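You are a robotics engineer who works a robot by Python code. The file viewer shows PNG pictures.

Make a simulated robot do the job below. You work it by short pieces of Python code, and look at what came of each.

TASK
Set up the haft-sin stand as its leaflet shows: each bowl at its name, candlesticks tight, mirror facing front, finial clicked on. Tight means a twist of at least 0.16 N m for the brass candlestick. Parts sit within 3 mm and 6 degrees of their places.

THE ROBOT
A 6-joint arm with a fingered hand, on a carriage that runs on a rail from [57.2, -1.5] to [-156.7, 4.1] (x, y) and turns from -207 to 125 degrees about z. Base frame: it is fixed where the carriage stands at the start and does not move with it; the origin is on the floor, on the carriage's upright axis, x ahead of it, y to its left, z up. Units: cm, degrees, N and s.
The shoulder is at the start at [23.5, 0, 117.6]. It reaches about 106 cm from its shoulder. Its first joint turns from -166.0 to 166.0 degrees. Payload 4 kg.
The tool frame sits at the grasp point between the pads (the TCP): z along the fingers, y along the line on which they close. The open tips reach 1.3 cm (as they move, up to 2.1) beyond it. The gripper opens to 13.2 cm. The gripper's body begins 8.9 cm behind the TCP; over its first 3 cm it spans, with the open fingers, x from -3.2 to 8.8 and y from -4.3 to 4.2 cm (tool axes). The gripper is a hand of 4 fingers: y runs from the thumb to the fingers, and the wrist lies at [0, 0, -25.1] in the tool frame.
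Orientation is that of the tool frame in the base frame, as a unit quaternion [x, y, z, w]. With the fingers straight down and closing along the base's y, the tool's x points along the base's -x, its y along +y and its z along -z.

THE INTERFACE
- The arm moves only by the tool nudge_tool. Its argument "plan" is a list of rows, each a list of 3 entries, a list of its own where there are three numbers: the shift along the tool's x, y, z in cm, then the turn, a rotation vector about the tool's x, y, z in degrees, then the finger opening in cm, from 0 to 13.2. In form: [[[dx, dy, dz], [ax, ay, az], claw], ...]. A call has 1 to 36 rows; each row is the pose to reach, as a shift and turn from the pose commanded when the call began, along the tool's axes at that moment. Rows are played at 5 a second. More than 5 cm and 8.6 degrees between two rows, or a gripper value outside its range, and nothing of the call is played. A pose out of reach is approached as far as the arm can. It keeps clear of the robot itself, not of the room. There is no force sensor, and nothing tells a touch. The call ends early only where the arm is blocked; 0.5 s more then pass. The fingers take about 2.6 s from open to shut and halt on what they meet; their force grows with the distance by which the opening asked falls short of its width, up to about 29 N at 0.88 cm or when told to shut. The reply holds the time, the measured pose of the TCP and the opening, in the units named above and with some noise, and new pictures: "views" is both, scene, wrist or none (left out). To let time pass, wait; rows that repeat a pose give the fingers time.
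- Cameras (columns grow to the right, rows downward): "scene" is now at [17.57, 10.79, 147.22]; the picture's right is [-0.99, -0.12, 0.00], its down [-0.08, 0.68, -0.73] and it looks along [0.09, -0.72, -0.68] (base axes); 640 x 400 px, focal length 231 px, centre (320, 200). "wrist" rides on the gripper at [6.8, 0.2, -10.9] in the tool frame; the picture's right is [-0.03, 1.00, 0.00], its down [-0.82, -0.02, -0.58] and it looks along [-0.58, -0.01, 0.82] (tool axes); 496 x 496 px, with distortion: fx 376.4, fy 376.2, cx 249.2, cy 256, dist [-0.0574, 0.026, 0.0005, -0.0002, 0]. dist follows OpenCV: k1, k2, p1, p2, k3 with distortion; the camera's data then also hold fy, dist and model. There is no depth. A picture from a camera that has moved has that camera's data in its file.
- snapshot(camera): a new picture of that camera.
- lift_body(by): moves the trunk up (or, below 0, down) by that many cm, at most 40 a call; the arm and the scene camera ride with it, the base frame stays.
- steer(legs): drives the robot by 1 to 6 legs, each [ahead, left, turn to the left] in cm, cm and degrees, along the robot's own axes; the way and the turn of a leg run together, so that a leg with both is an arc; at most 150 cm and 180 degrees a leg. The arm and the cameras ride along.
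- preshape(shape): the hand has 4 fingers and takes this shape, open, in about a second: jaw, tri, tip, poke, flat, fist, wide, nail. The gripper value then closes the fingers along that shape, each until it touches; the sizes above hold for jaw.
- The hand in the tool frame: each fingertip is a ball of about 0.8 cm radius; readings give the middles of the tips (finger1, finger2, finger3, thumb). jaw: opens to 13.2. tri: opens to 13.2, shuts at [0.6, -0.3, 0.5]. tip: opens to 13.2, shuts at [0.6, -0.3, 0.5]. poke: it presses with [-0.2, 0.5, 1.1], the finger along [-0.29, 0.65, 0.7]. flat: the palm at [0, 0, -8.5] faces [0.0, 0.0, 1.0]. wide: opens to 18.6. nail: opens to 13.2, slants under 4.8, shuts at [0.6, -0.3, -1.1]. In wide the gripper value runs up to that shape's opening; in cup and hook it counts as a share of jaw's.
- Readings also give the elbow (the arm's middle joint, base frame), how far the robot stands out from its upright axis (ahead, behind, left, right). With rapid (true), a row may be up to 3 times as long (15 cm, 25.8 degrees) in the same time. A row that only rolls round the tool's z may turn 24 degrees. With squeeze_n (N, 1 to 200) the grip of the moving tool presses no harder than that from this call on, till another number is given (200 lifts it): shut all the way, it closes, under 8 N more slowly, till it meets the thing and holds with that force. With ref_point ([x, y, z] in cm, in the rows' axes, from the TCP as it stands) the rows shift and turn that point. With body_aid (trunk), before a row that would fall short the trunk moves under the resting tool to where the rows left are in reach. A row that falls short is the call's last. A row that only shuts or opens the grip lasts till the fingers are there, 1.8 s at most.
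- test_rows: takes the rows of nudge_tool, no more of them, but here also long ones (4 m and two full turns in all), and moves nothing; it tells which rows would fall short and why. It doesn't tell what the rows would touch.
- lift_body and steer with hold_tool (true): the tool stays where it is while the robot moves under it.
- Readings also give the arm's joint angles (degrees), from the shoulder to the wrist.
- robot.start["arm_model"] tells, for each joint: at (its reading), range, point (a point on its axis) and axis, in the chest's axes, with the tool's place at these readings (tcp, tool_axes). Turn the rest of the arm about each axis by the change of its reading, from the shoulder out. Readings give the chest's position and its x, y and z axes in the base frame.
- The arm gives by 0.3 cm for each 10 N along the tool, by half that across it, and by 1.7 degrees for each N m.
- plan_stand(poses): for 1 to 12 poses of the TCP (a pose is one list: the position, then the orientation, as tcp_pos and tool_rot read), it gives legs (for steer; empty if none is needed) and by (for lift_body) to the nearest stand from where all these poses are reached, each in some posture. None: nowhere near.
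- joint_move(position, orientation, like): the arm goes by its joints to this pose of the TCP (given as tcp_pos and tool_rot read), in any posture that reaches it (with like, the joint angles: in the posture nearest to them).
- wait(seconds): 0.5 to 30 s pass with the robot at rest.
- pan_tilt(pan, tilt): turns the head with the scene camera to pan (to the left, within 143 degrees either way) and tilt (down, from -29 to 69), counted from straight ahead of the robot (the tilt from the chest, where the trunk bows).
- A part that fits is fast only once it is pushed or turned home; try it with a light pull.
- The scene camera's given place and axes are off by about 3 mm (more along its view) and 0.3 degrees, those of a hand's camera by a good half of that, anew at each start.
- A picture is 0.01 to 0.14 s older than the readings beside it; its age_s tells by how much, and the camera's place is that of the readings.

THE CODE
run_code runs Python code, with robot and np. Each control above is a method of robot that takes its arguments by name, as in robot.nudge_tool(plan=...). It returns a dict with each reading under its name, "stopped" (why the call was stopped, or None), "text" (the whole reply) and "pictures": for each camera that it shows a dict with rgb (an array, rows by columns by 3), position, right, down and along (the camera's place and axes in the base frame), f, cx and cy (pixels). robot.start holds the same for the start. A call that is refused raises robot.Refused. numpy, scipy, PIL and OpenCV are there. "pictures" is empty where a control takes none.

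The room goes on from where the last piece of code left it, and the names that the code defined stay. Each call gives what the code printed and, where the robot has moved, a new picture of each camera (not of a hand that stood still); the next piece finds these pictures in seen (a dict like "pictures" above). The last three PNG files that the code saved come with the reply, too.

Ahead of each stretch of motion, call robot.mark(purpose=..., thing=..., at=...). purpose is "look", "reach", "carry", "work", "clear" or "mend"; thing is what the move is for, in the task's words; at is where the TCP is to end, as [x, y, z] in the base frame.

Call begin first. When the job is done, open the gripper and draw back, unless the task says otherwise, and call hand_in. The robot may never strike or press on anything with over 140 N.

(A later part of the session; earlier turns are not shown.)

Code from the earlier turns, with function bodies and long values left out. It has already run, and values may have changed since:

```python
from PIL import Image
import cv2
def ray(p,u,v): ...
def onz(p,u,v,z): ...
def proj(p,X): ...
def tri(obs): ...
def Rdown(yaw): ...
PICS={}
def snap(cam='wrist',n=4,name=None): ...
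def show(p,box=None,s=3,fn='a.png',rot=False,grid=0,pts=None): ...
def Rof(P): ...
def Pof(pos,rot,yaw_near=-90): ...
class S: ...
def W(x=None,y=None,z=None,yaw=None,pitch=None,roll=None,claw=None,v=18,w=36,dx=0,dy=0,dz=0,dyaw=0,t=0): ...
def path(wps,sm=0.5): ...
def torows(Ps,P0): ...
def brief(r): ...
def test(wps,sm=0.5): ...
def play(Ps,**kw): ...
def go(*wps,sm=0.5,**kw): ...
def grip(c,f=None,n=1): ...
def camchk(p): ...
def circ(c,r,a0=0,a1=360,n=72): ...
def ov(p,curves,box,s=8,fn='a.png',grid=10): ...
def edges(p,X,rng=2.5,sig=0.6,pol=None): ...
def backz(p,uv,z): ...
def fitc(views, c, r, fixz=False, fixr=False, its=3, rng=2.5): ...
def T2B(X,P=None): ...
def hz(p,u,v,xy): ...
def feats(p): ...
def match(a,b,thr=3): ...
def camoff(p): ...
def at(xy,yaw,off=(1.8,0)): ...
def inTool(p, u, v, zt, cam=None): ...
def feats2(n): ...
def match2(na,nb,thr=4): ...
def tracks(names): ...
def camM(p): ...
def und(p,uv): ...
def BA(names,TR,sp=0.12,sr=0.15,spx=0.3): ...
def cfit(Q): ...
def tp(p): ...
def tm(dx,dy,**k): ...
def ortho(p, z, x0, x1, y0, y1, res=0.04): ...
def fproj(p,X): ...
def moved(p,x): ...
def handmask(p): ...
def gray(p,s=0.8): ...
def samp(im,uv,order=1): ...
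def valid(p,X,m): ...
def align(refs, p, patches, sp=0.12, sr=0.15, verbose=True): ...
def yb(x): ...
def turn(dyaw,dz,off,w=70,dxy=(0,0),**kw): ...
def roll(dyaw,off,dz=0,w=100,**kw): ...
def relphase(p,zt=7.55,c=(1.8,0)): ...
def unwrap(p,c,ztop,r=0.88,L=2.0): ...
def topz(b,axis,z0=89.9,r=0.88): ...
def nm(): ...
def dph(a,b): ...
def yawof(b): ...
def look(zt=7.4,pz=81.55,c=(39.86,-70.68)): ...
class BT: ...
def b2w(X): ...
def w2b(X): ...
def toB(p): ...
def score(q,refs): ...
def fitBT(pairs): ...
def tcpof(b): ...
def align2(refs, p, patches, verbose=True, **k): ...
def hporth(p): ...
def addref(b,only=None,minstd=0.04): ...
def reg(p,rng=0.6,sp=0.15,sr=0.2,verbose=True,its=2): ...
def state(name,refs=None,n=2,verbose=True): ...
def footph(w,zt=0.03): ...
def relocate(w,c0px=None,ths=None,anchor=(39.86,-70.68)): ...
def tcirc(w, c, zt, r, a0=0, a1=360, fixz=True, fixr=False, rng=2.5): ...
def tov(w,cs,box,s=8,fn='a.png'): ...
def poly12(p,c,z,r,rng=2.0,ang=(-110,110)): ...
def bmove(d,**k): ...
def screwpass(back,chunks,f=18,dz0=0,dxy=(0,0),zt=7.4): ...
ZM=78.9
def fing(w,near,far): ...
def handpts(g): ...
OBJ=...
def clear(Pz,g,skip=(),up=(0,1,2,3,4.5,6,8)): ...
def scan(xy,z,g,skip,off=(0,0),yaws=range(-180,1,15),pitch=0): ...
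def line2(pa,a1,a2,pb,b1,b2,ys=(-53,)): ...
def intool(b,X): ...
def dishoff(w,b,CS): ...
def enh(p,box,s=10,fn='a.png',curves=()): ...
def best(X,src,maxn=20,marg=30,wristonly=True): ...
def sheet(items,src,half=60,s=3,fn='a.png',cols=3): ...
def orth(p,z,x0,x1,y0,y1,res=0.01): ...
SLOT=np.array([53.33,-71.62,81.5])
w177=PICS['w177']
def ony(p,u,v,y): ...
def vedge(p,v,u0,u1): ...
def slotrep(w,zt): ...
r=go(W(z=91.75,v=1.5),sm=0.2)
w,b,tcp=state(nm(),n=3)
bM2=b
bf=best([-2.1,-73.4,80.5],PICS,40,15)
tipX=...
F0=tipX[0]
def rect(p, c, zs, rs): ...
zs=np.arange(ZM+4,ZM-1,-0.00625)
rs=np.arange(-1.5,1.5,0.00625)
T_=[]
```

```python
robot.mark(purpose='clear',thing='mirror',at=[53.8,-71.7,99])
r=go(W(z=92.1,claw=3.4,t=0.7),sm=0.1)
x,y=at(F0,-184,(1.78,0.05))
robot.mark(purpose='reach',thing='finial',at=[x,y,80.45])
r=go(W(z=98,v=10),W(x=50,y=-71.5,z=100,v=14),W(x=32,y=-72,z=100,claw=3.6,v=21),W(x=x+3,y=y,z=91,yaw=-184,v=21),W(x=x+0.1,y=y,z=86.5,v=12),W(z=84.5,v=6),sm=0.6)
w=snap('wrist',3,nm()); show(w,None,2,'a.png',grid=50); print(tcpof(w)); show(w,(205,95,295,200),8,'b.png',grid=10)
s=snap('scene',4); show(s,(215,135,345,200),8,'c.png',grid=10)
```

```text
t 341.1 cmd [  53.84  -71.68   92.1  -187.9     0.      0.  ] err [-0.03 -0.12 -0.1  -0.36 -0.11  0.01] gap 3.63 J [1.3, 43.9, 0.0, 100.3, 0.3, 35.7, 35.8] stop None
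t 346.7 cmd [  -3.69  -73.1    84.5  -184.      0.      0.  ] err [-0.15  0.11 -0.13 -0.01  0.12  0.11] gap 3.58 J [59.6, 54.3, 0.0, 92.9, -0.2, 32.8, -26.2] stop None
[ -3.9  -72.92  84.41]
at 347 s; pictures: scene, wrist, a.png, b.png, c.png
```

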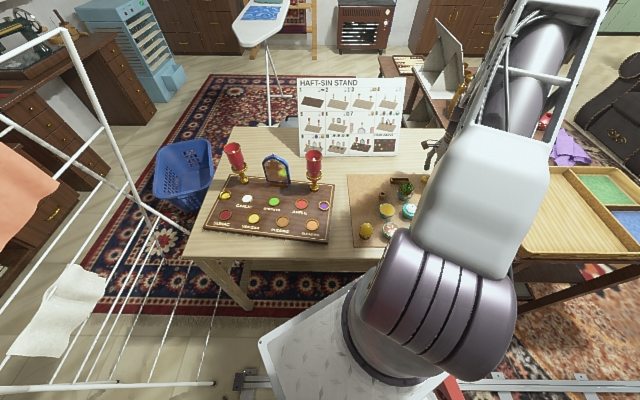

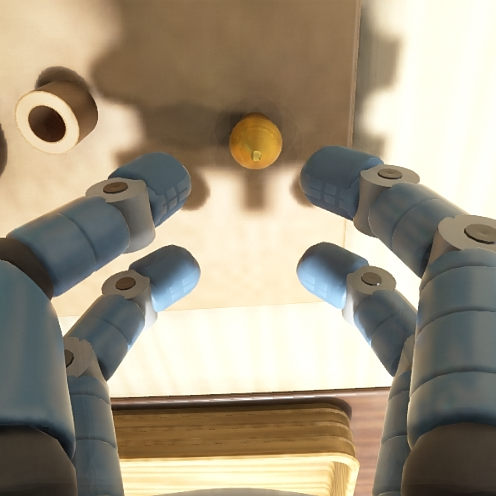

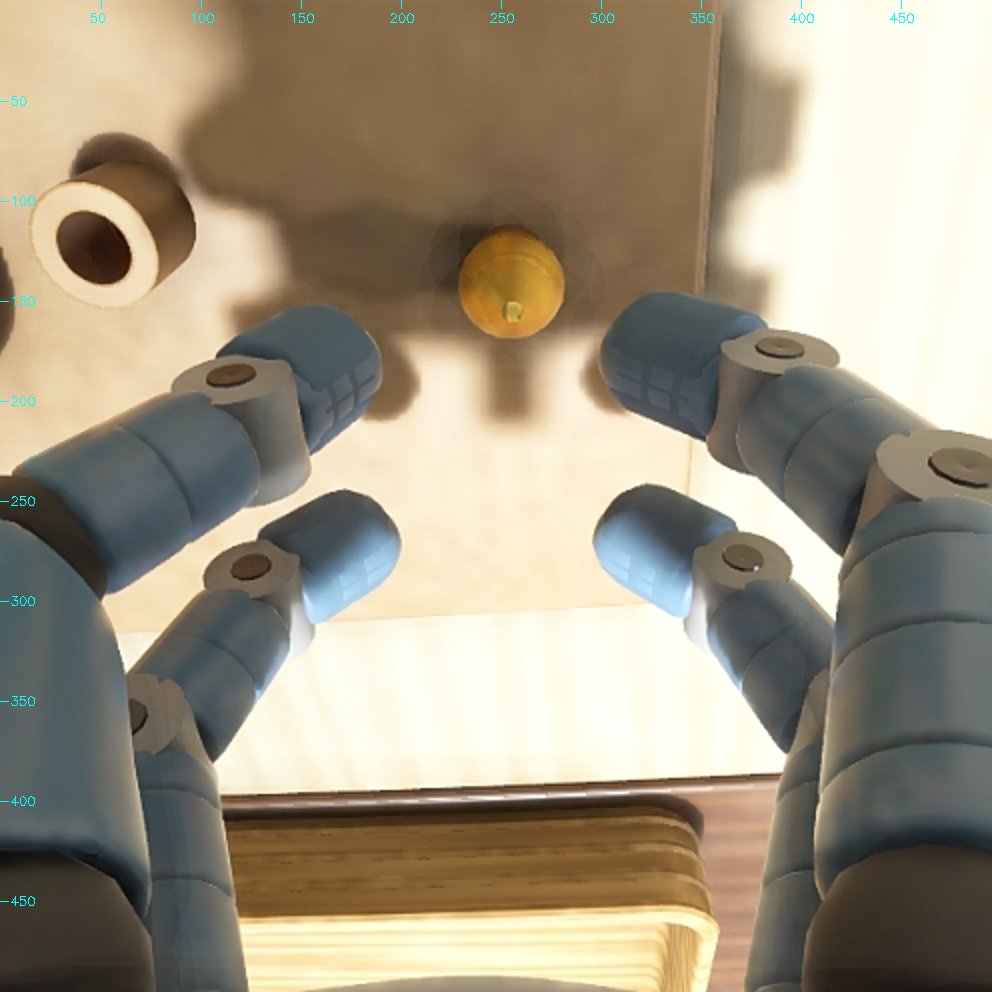

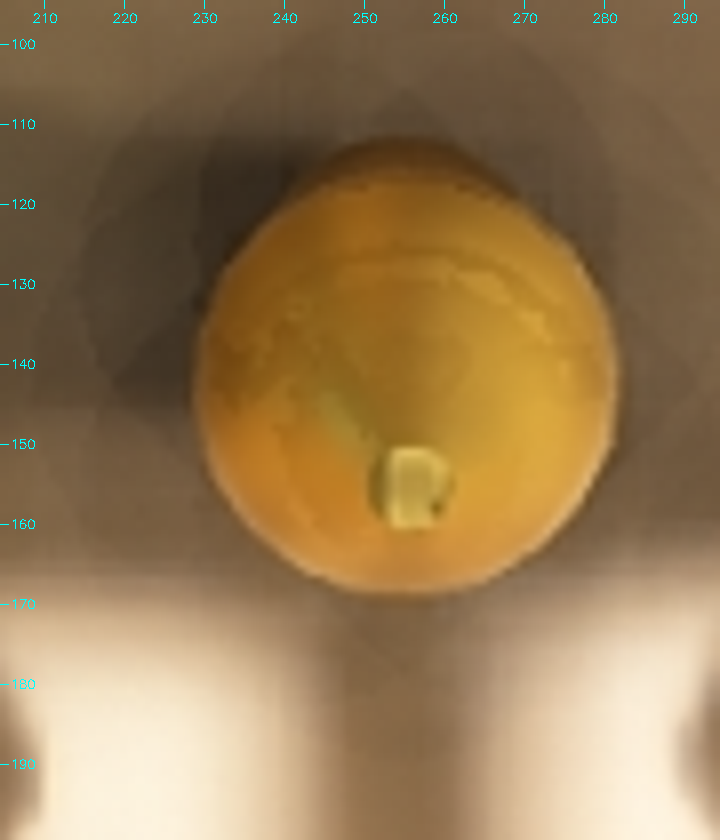

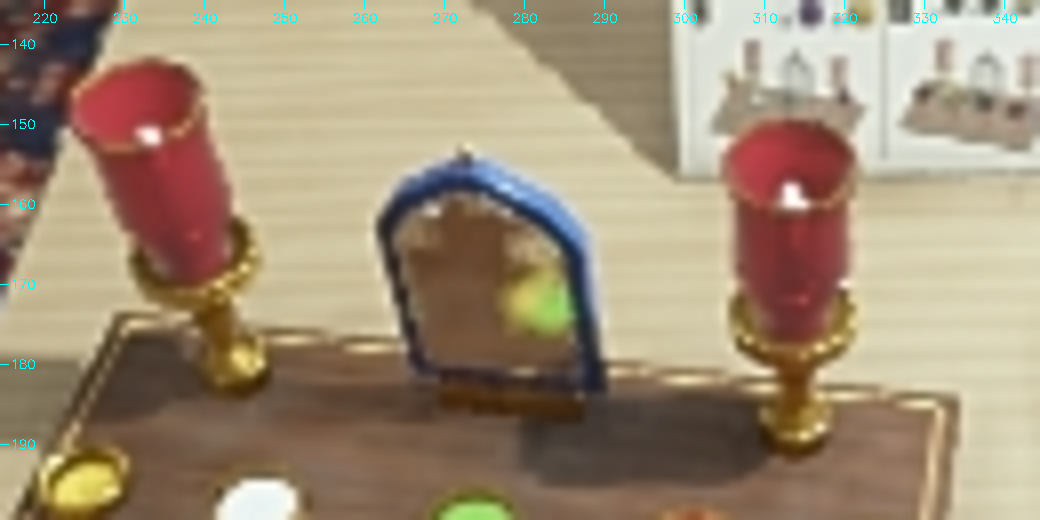

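```python
z=84.39
t_=inTool(w,255.7,155.5,z-82.07); bu=tcirc(w,(1.9,0.37),z-80.6,1.03,60,300,rng=3); print(t_,bu,inTool(w,255,111.3,z-78.9))
m=(t_[:2]+bu[:2])/2
r=go(tm(m[0]-1.78,m[1]-0.05,dz=-1.3,v=4),W(z=80.55,claw=3.0,v=4),sm=0.4)
w=snap('wrist',3,nm()); z=tcpof(w)[2]; print(tcpof(w)); show(w,(180,120,320,240),7,'b.png',grid=10)
bu=tcirc(w,(1.8,0.05),z-80.6,1.03,60,300,rng=4); print(bu)
```

```text
circle [ 1.9  -0.36 -3.79  1.05] mad 0.005 n [72]
[1.96 0.36 2.32] [1.9  0.36 3.79 1.05] [2.73 0.39 5.49]
t 348.4 cmd [  -3.56  -73.42   80.55 -184.      0.      0.  ] err [-0.12 -0.07  0.09 -0.01  0.12  0.11] gap 3.04 J [59.2, 58.8, 0.0, 90.8, -0.3, 30.4, -25.8] stop None
[ -3.73 -73.34  80.61]
circle [ 1.76  0.03 -0.01  1.06] mad 0.008 n [15]
[ 1.77 -0.03  0.01  1.06]
at 348 s; pictures: scene, wrist, b.png
```

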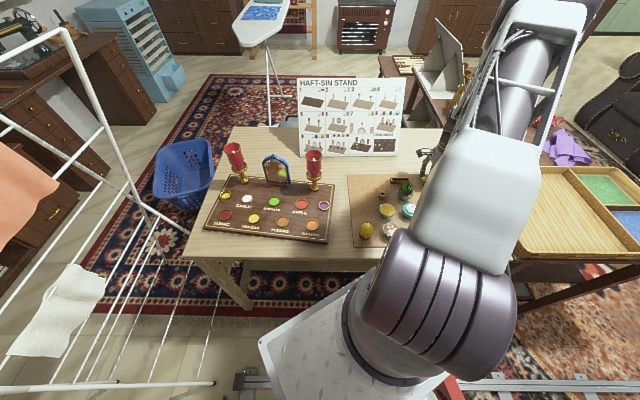

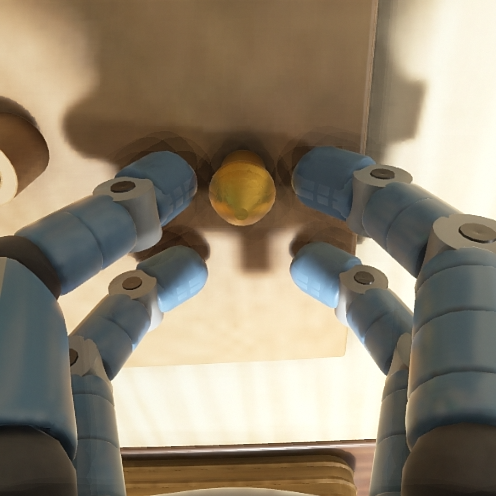

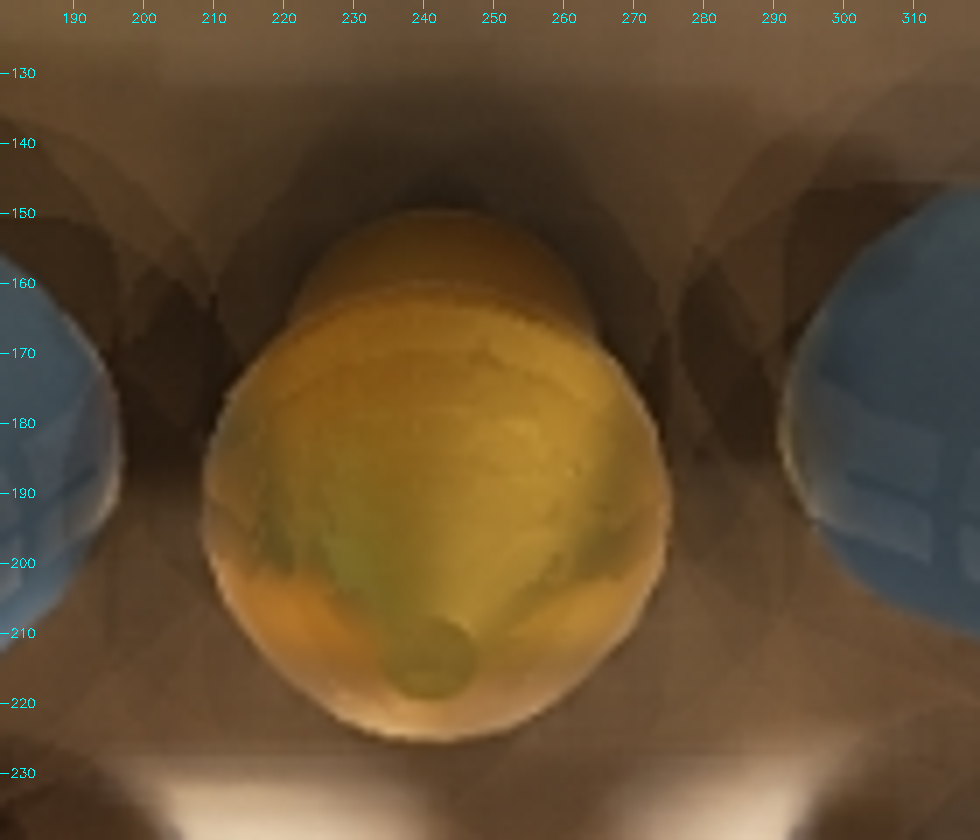

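```python
t_=inTool(w,241,213.7,z-82.07); b1=inTool(w,242,224.9+0.6,z-80.6); b2=inTool(w,242,160,z-80.6); b3=inTool(w,242,149.3,z-78.9); print(t_,b1,b2,b3)
m=np.array([np.mean([t_[0],(b1[0]+b2[0])/2,b3[0]-0.78]),t_[1]]); print(m)
d=Rof(S.P).apply([m[0]-1.78,m[1]-0.02,0.2]); P1=S.P+np.r_[d,0,0,0]
r=play(np.array([np.r_[P1,3.0],np.r_[P1,2.6]]+[np.r_[P1,0]]*5),squeeze_n=6); print(r['fingertips'])
w=snap('wrist',3,nm()); z=tcpof(w)[2]; print(tcpof(w)); show(w,(180,120,320,240),7,'b.png',grid=10); wF0=w
```

```text
[ 1.66 -0.12 -1.46] [ 0.4  -0.16  0.01] [ 2.68 -0.08  0.01] [ 2.42 -0.11  1.71]
[ 1.61 -0.12]
t 350.9 cmd [  -3.72  -73.26   80.35 -184.      0.      0.  ] err [-0.11 -0.01 -0.02 -0.01  0.12  0.11] gap 0.71 J [59.3, 58.9, 0.0, 91.2, -0.3, 30.0, -25.9] stop None
[[1.79, 1.43, 0.48], [-1.73, 0.68, 0.34], [-1.76, -0.59, 0.44], [1.82, -1.3, 0.51]]
[ -3.74 -73.15  80.49]
at 351 s; pictures: scene, wrist, b.png
```

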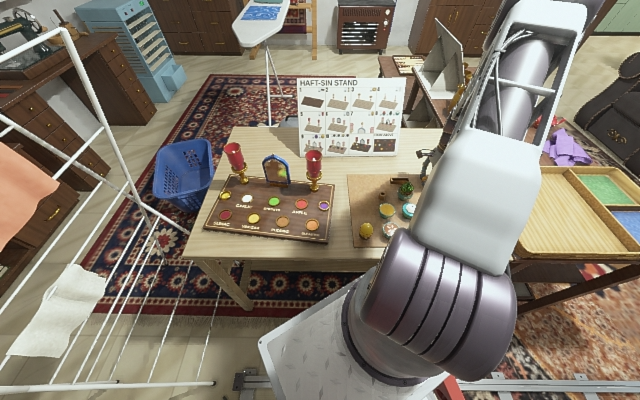

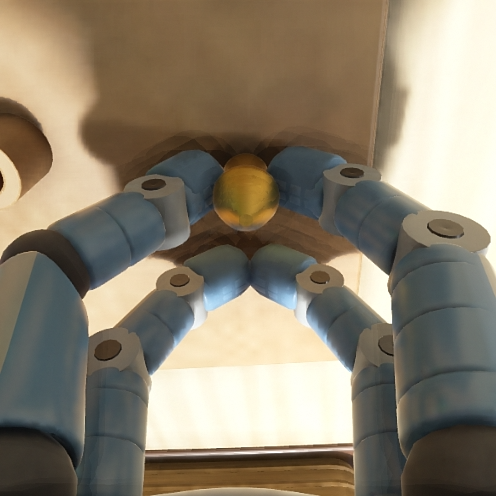

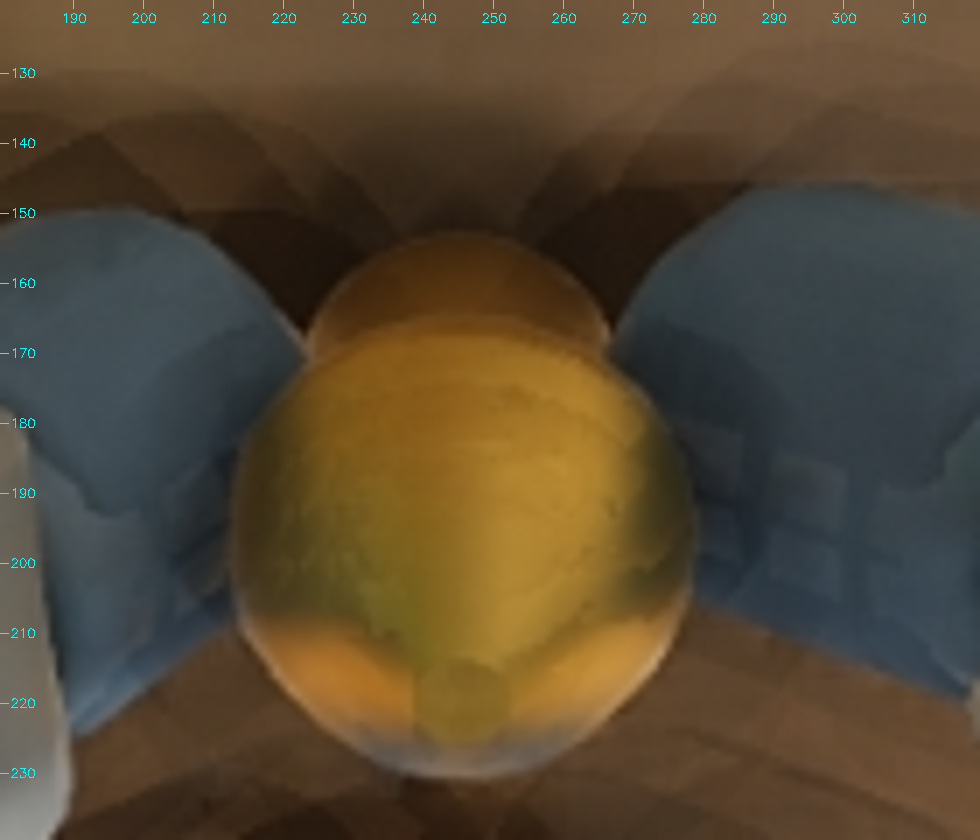

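```python
print(inTool(w,245.5,220,80.4-82.07),inTool(w,245,152.3,1.5),inTool(w,245.5,230.8,-0.2))
PIN=np.array([53.36,-71.62,95.4]); c=b2w(PIN); x,y=at(c,-188,(1.66,0.03))
robot.mark(purpose='carry',thing='finial',at=[x,y,95.9])
OBJ.pop('finial')
r=go(W(dz=3,v=7),W(x=3,y=-73.5,z=91,v=16),W(x=28,y=-73.5,z=100.2,v=20),W(x=x-3,y=y-0.3,z=100.2,yaw=-188,v=19),W(x=x+0.08,y=y,z=99.2,v=7),sm=0.7)
w,b,tcp=state(nm(),n=4); show(w,None,2,'a.png',grid=50); print(r['fingertips'],intool(b,PIN)); show(w,(200,100,300,240),7,'b.png',grid=10)
s=snap('scene',4); show(s,(250,125,310,190),12,'c.png',grid=10)
```

```text
[ 1.57  0.01 -1.67] [ 2.39 -0.01  1.5 ] [ 0.32 -0.05 -0.2 ]
t 356.1 cmd [  52.2   -71.35   99.2  -188.      0.      0.  ] err [-0.22 -0.08 -0.16 -0.02 -0.11  0.01] gap 0.68 J [2.6, 36.1, 0.0, 101.9, 0.1, 41.9, 34.4] stop None
reg [-0.03 -0.12 -0.04  0.05  0.17 -0.14] n 17 inl 17 sd [0.08 0.07 0.04 0.13 0.14 0.08]
w198 tcp(board) [ 51.6 -71.4  99.1] world minus cmd [-0.17  0.13 -0.1 ]
[[1.79, 1.43, 0.48], [-1.73, 0.68, 0.34], [-1.8, -0.5, 0.31], [1.86, -1.22, 0.57]] [1.77 0.15 3.7 ]
at 356 s; pictures: scene, wrist, a.png, b.png, c.png
```

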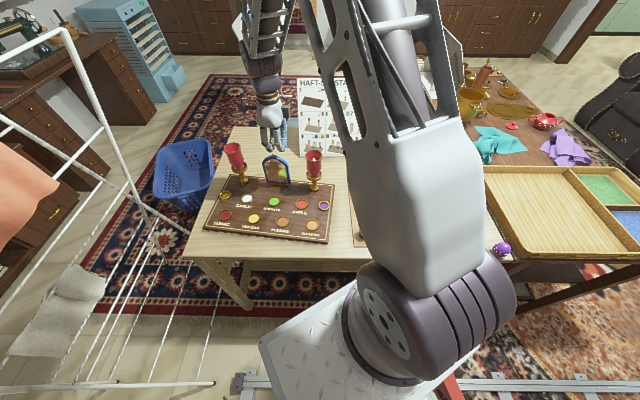

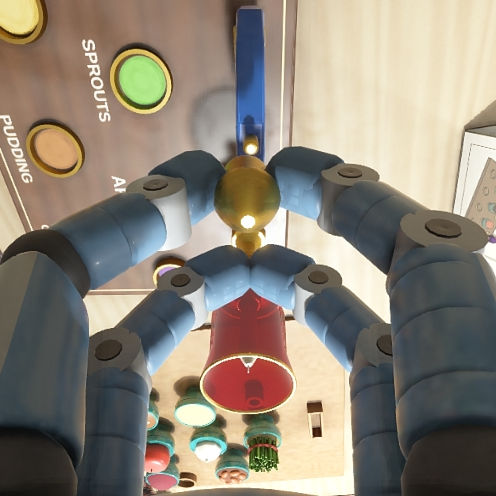

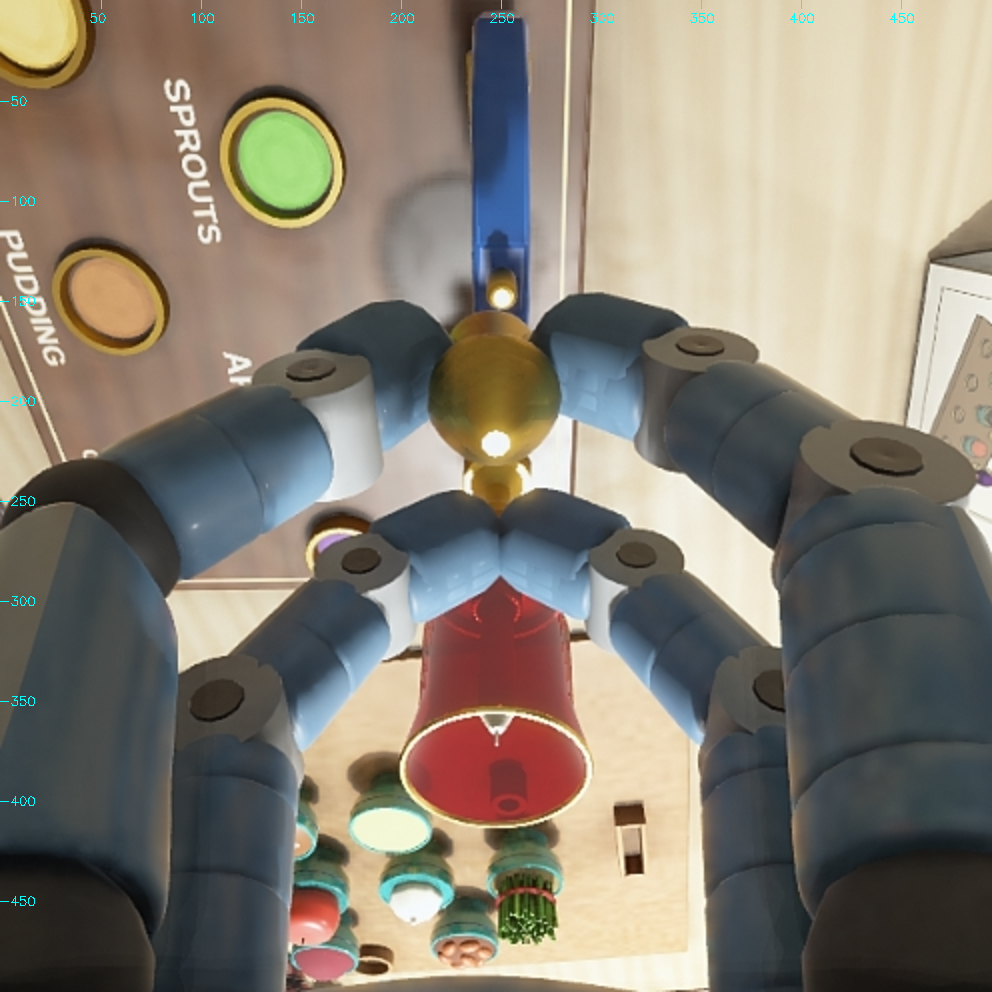

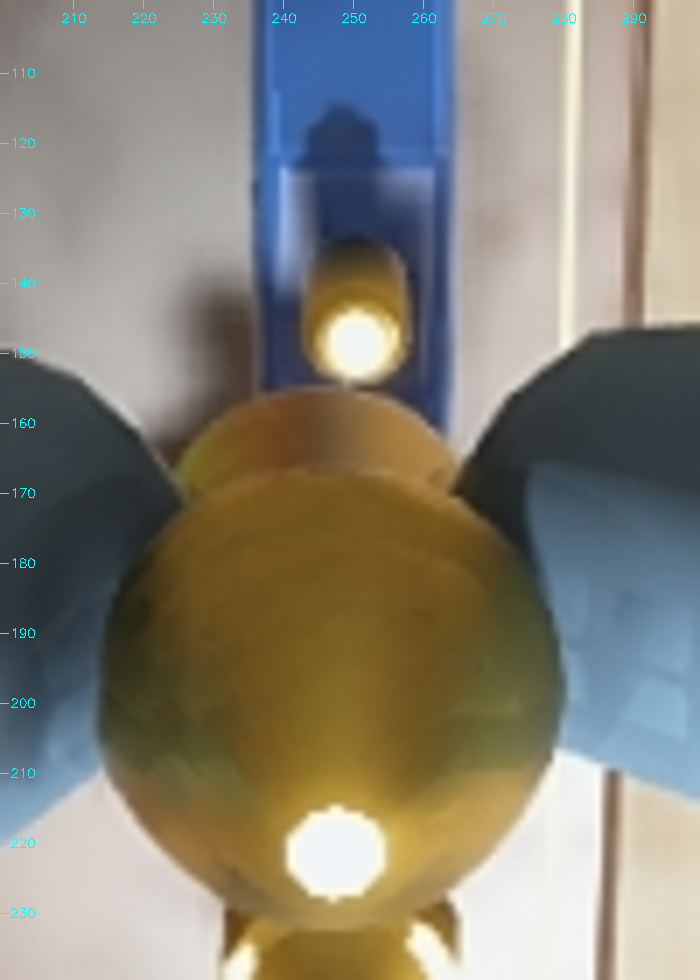

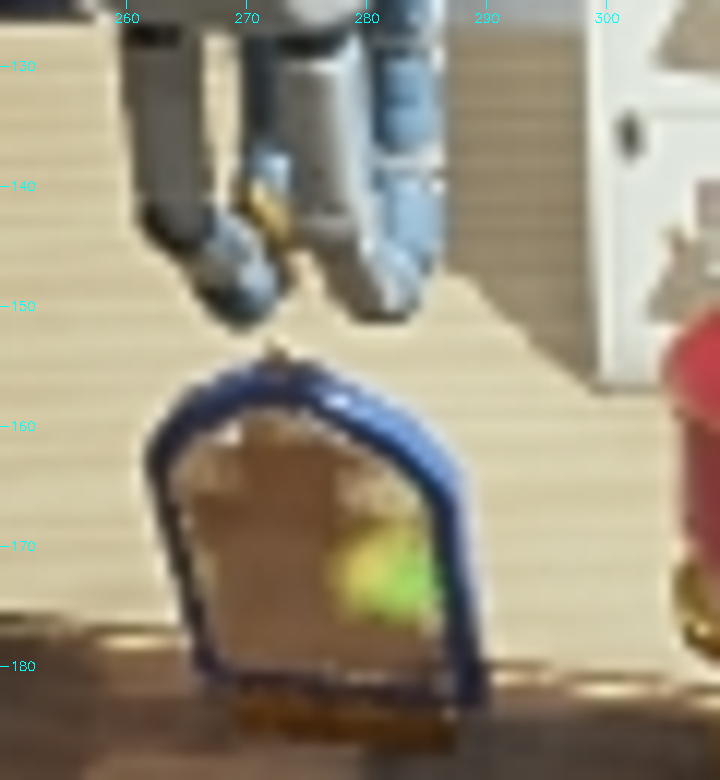

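```python
X,res=tri([(bM2,245,301.7),(b,250.4,148.3)]); print(X,res,intool(b,X))
for zt in (3.6,3.7,3.8): print(inTool(w,250.4,148.3,zt),inTool(w,250.3,134,zt+1.05),inTool(w,250,122.5,zt+1.05))
for zb in (1.4,1.5,1.6):
    ba=tcirc(w,(1.55,0.0),zb,0.78,-55,55,fixr=True,rng=3); print(zb,ba)
ba=tcirc(w,(1.55,0.0),1.5,0.78,-60,60,fixr=False,rng=3); print(ba)
bu=tcirc(w,(1.55,0.05),-0.2,1.05,-180,180,fixr=False,rng=3); print(bu)
print('tip',inTool(w,247.4,221.5,-1.67))
tov(w,[ba,bu],(200,130,300,240),9,'a.png')
```

```text
[ 53.34 -71.62  95.41] [array([0.7, 0. ]), array([-0.5, -0. ])] [1.76 0.14 3.69]
[1.79 0.16 3.6 ] [2.03 0.17 4.65] [2.5  0.17 4.65]
[1.75 0.16 3.7 ] [2.   0.17 4.75] [2.47 0.17 4.75]
[1.72 0.16 3.8 ] [1.97 0.17 4.85] [2.44 0.17 4.85]
circle [ 1.58  0.02 -1.4   0.78] mad 0.005 n [62]
1.4 [ 1.58 -0.02  1.4   0.78]
circle [ 1.54  0.02 -1.5   0.78] mad 0.006 n [60]
1.5 [ 1.54 -0.02  1.5   0.78]
circle [ 1.51  0.02 -1.6   0.78] mad 0.005 n [60]
1.6 [ 1.51 -0.02  1.6   0.78]
circle [ 1.53  0.02 -1.5   0.79] mad 0.004 n [62]
[ 1.53 -0.02  1.5   0.79]
circle [ 1.5  -0.03  0.2   1.06] mad 0.013 n [52]
[ 1.5   0.03 -0.2   1.06]
tip [ 1.52  0.06 -1.67]
at 356 s; pictures: a.png
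```

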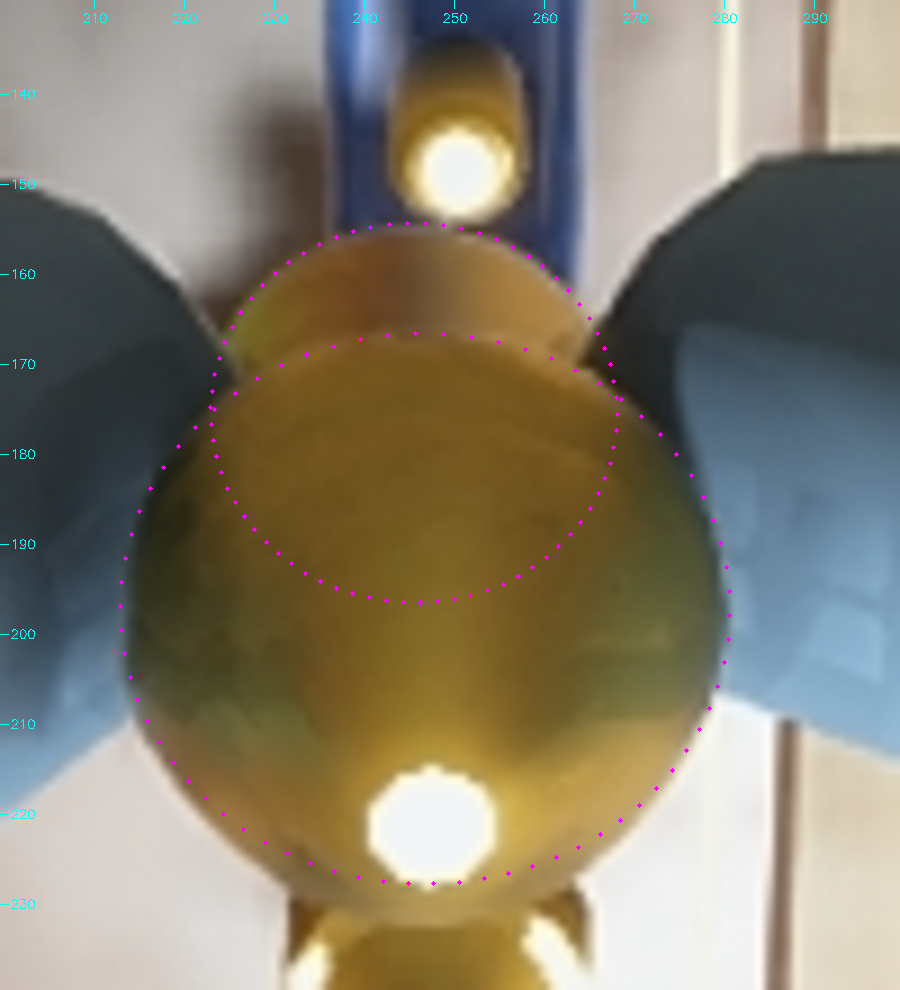

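```python
r=go(tm(0.16,0.18,dz=-0.6,v=3),W(z=97.3,v=3),sm=0.4)
w,b,tcp=state(nm(),n=4); print(r['fingertips'],intool(b,X)); show(w,(210,115,290,190),12,'b.png',grid=10)
ba=tcirc(w,(1.55,0.0),1.5,0.78,-55,55,fixr=True,rng=3); print(ba)
zt=intool(b,X)[2]
for v in (100,120,135):
    u0=vedge(w,v,222,238); u1=vedge(w,v,254,272); print(v,u0,u1,inTool(w,(u0+u1)/2,v,zt+1.05+(0.5 if v<130 else 0.1)))
```

```text
t 357.5 cmd [  52.33  -71.55   97.3  -188.      0.      0.  ] err [-0.21  0.19 -0.2  -0.02 -0.11  0.01] gap 0.68 J [2.5, 38.0, 0.0, 101.9, 0.2, 39.9, 34.4] stop None
reg [-0.   -0.03  0.04 -0.01  0.03  0.01] n 11 inl 11 sd [0.09 0.08 0.04 0.16 0.16 0.16]
w199 tcp(board) [ 51.79 -71.55  97.24] world minus cmd [-0.13  0.17 -0.06]
[[1.79, 1.43, 0.48], [-1.73, 0.68, 0.34], [-1.8, -0.5, 0.31], [1.86, -1.22, 0.57]] [1.55 0.01 1.84]
circle [ 1.53  0.03 -1.5   0.78] mad 0.008 n [71]
[ 1.53 -0.03  1.5   0.78]
100 230.7 262.2668269230769 [3.66 0.07 3.39]
120 230.85974973931178 262.5511425462459 [2.95 0.05 3.39]
135 231.21938361719384 262.6267759562842 [2.51 0.05 2.99]
at 358 s; pictures: scene, wrist, b.png
```

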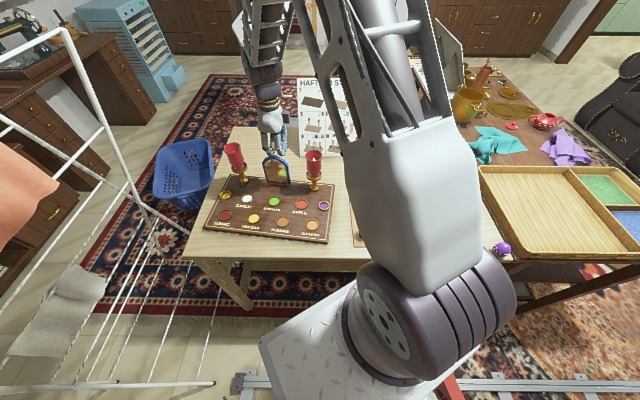

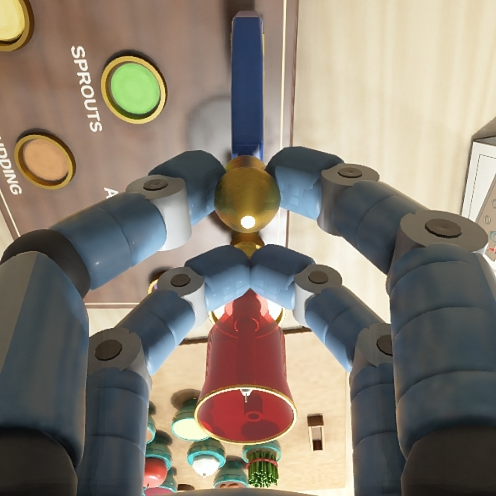

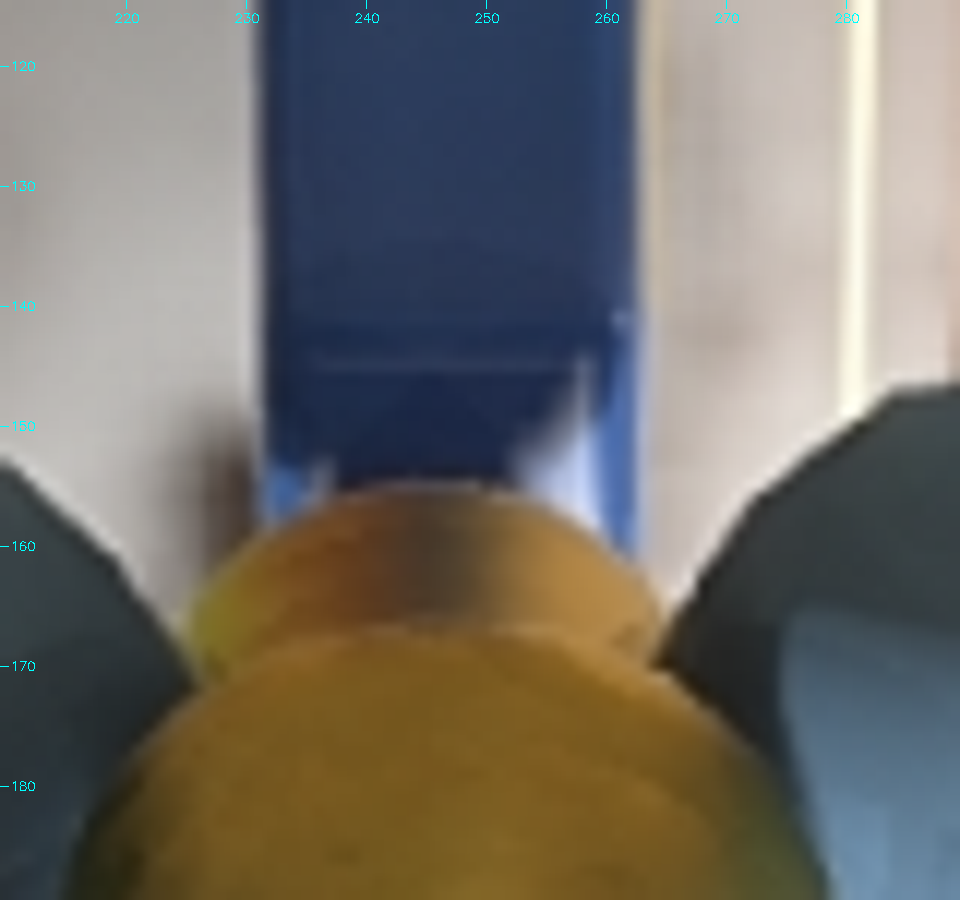

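```python
print(inTool(w,247,144.7,2.89))
robot.mark(purpose='work',thing='finial',at=[S.P[0],S.P[1],95.7])
r=go(tm(0.0,0.05,dz=-0.15,v=1.5),W(z=96.45,v=1.5),sm=0.3)
w,b,tcp=state(nm(),n=4); print(r['fingertips'],intool(b,X)); show(w,(205,130,290,240),9,'b.png',grid=10)
ba=tcirc(w,(1.55,0.0),1.5,0.78,-55,55,fixr=True,rng=3); print(ba)
```

```text
[2.18 0.05 2.89]
t 358.9 cmd [  52.32  -71.6    96.45 -188.      0.      0.  ] err [-0.23  0.02 -0.11 -0.02 -0.11  0.01] gap 0.68 J [2.6, 39.0, 0.0, 101.9, 0.2, 39.1, 34.3] stop None
reg [-0.08 -0.01  0.   -0.    0.09  0.06] n 11 inl 11 sd [0.08 0.08 0.04 0.16 0.16 0.16]
w200 tcp(board) [ 51.77 -71.69  96.31] world minus cmd [-0.16  0.08 -0.14]
[[1.79, 1.43, 0.48], [-1.73, 0.68, 0.34], [-1.8, -0.5, 0.31], [1.86, -1.22, 0.57]] [ 1.57 -0.13  0.91]
circle [ 1.54  0.03 -1.5   0.78] mad 0.004 n [70]
[ 1.54 -0.03  1.5   0.78]
at 359 s; pictures: scene, wrist, b.png
```

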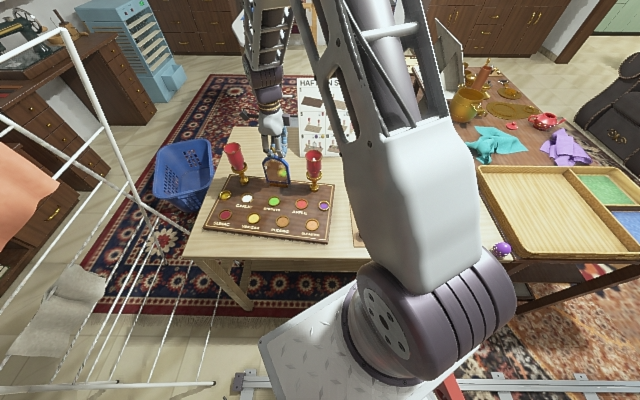

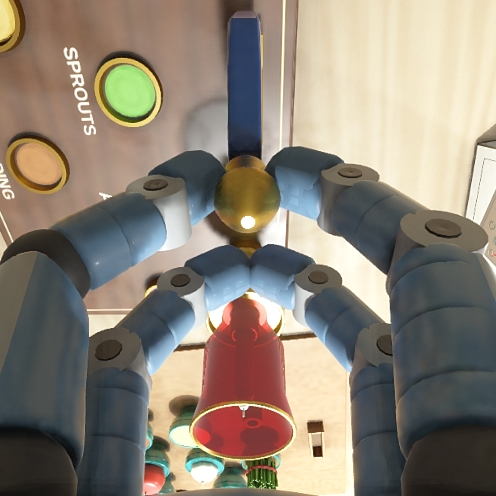

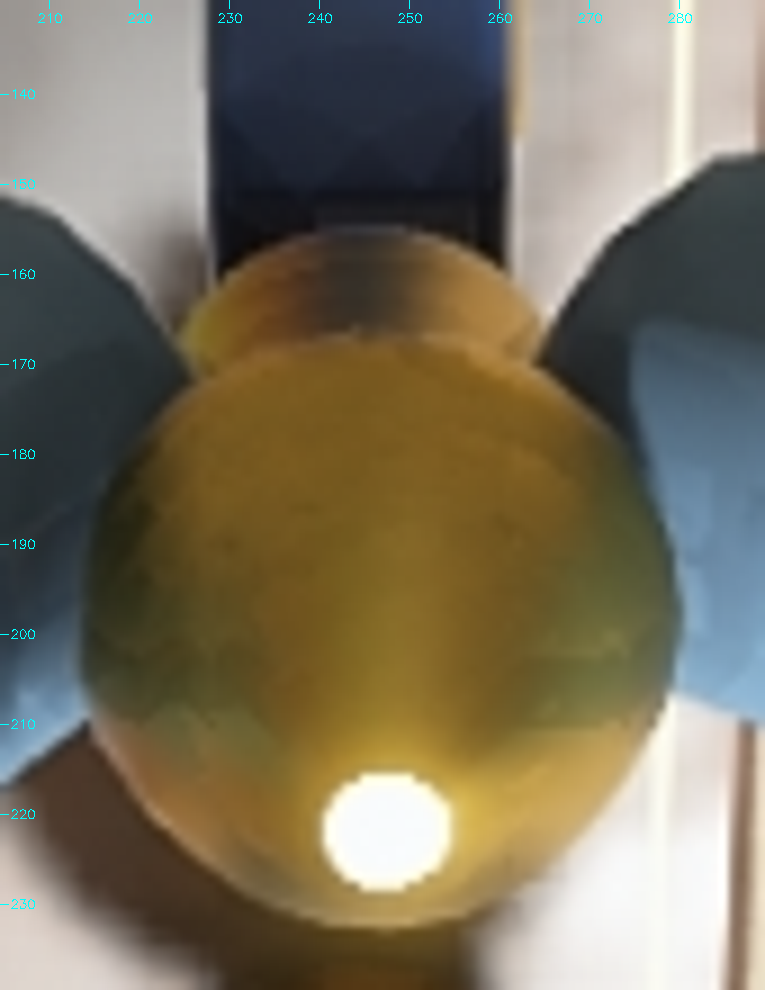

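```python
r=go(tm(0.0,-0.06,z=95.55,v=1.2),sm=0.3,squeeze_n=14)
w,b,tcp=state(nm(),n=4); print(r['fingertips'],intool(b,X)); show(w,(205,130,290,240),9,'b.png',grid=10)
ba=tcirc(w,(1.55,0.0),1.5,0.78,-55,55,fixr=True,rng=3); print(ba)
s=snap('scene',4); show(s,(250,125,310,190),12,'c.png',grid=10)
```

```text
t 360.1 cmd [  52.33  -71.54   95.55 -188.      0.      0.  ] err [-0.1  -0.03  0.11  0.09 -0.35 -0.09] gap 0.71 J [2.5, 39.6, 0.0, 102.1, 0.3, 38.2, 34.3] stop None
reg [-0.02 -0.03 -0.05 -0.03  0.04  0.03] n 11 inl 11 sd [0.08 0.08 0.04 0.17 0.17 0.16]
w201 tcp(board) [ 51.85 -71.6   95.7 ] world minus cmd [-0.07  0.1   0.15]
[[1.81, 1.17, 0.47], [-1.78, 0.53, 0.48], [-1.82, -0.42, 0.44], [1.74, -1.18, 0.39]] [ 1.49 -0.04  0.29]
circle [ 1.59 -0.01 -1.5   0.78] mad 0.02 n [11]
[1.59 0.01 1.5  0.78]
at 360 s; pictures: scene, wrist, b.png, c.png
```

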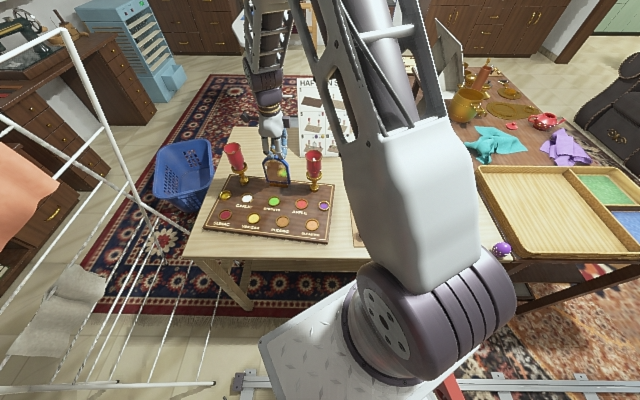

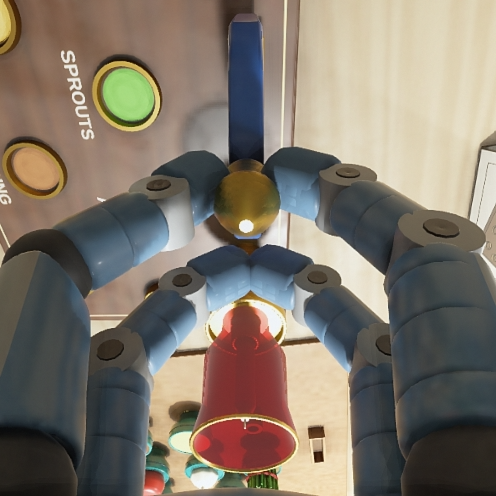

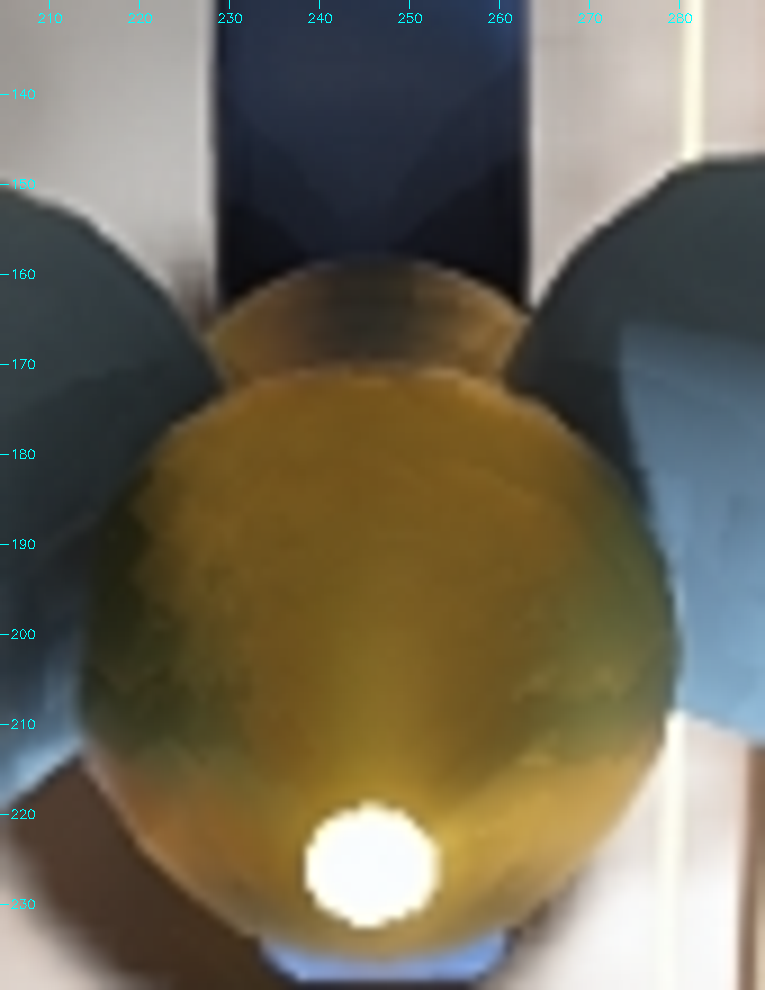

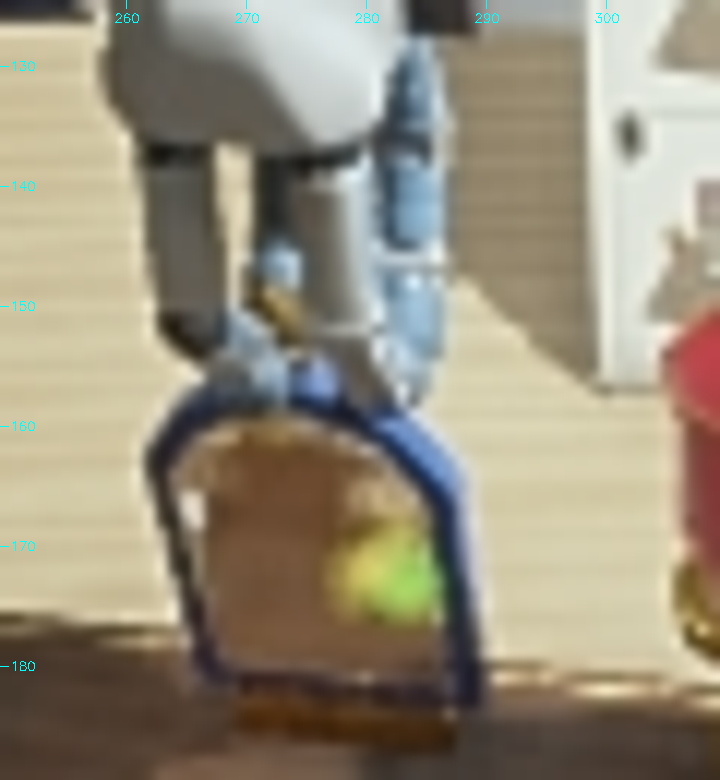

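```python
wP0,bP0=w,b
r=go(W(z=95.15,v=1.0),sm=0.2)
w,b,tcp=state(nm(),n=4); print(r['fingertips'],intool(b,X)); show(w,(205,130,290,240),9,'b.png',grid=10); wP1,bP1=w,b
```

```text
t 361.1 cmd [  52.33  -71.54   95.15 -188.      0.      0.  ] err [-0.07  0.02  0.18  0.09 -0.35 -0.09] gap 0.61 J [2.5, 39.8, 0.0, 102.1, 0.4, 37.8, 34.2] stop None
reg [ 0.03 -0.12  0.17 -0.04  0.03  0.01] n 11 inl 11 sd [0.08 0.08 0.04 0.17 0.17 0.16]
w202 tcp(board) [ 51.89 -71.62  95.43] world minus cmd [-0.04  0.08  0.28]
[[1.76, 0.97, 0.39], [-1.78, 0.53, 0.48], [-1.82, -0.42, 0.44], [1.81, -0.95, 0.38]] [ 1.46 -0.06  0.04]
at 361 s; pictures: scene, wrist, b.png
```

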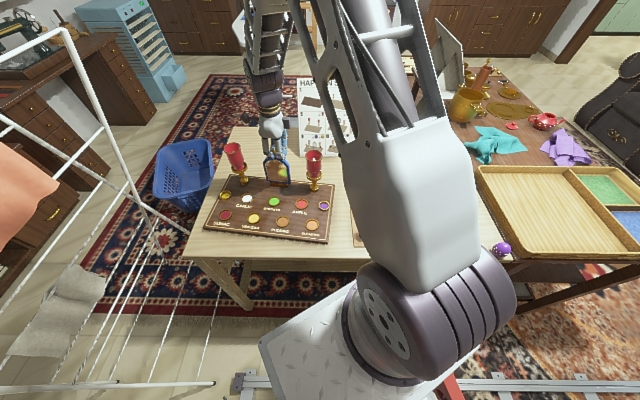

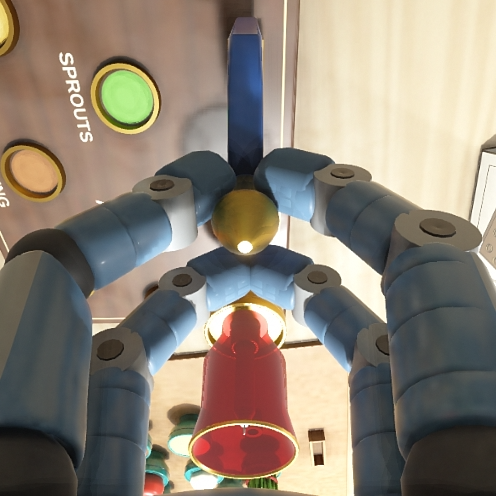

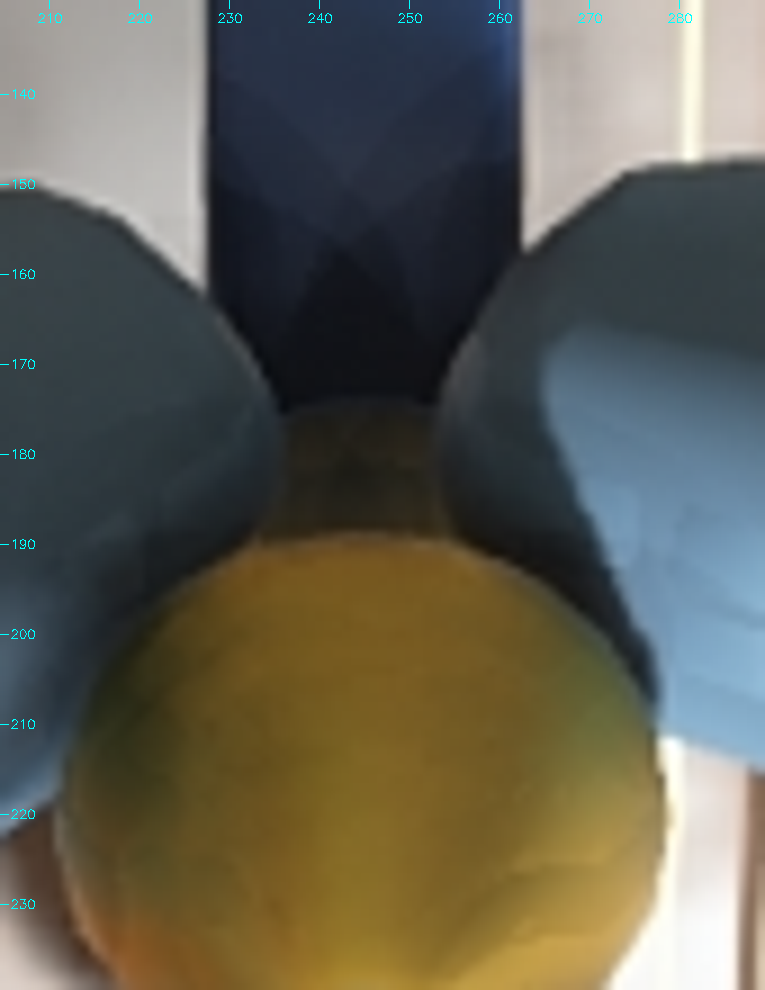

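```python
robot.mark(purpose='mend',thing='finial',at=[S.P[0]-0.3,S.P[1],95.95])
r=go(W(dz=0.3,claw=1.2,t=0.5),tm(-0.25,0,z=96.0,claw=2.7,t=0.7),sm=0.3,squeeze_n=6)
w,b,tcp=state(nm(),n=4); print(r['fingertips'],intool(b,X)); show(w,(205,130,290,240),9,'b.png',grid=10); wP2,bP2=w,b
ba=tcirc(w,(1.75,0.0),tcp[2]-94.36,0.78,-70,70,fixr=True,rng=4); print(ba)
s=snap('scene',4); show(s,(250,125,310,190),12,'c.png',grid=10)
```

```text
t 363.1 cmd [  52.09  -71.51   96.   -188.      0.      0.  ] err [-0.15 -0.05 -0.11  0.09 -0.24 -0.1 ] gap 2.82 J [2.8, 39.2, 0.0, 102.2, 0.2, 38.5, 34.1] stop None
reg [-0.04 -0.1   0.03 -0.07  0.06  0.05] n 11 inl 11 sd [0.08 0.08 0.04 0.17 0.17 0.16]
w203 tcp(board) [ 51.55 -71.63  95.98] world minus cmd [-0.13  0.07 -0.02]
[[1.84, 2.05, 0.53], [-1.83, 2.08, 0.4], [-1.82, -2.1, 0.52], [1.95, -2.15, 0.46]] [ 1.79 -0.08  0.58]
circle [ 1.77  0.07 -1.62  0.78] mad 0.005 n [57]
[ 1.77 -0.07  1.62  0.78]
at 363 s; pictures: scene, wrist, b.png, c.png
```

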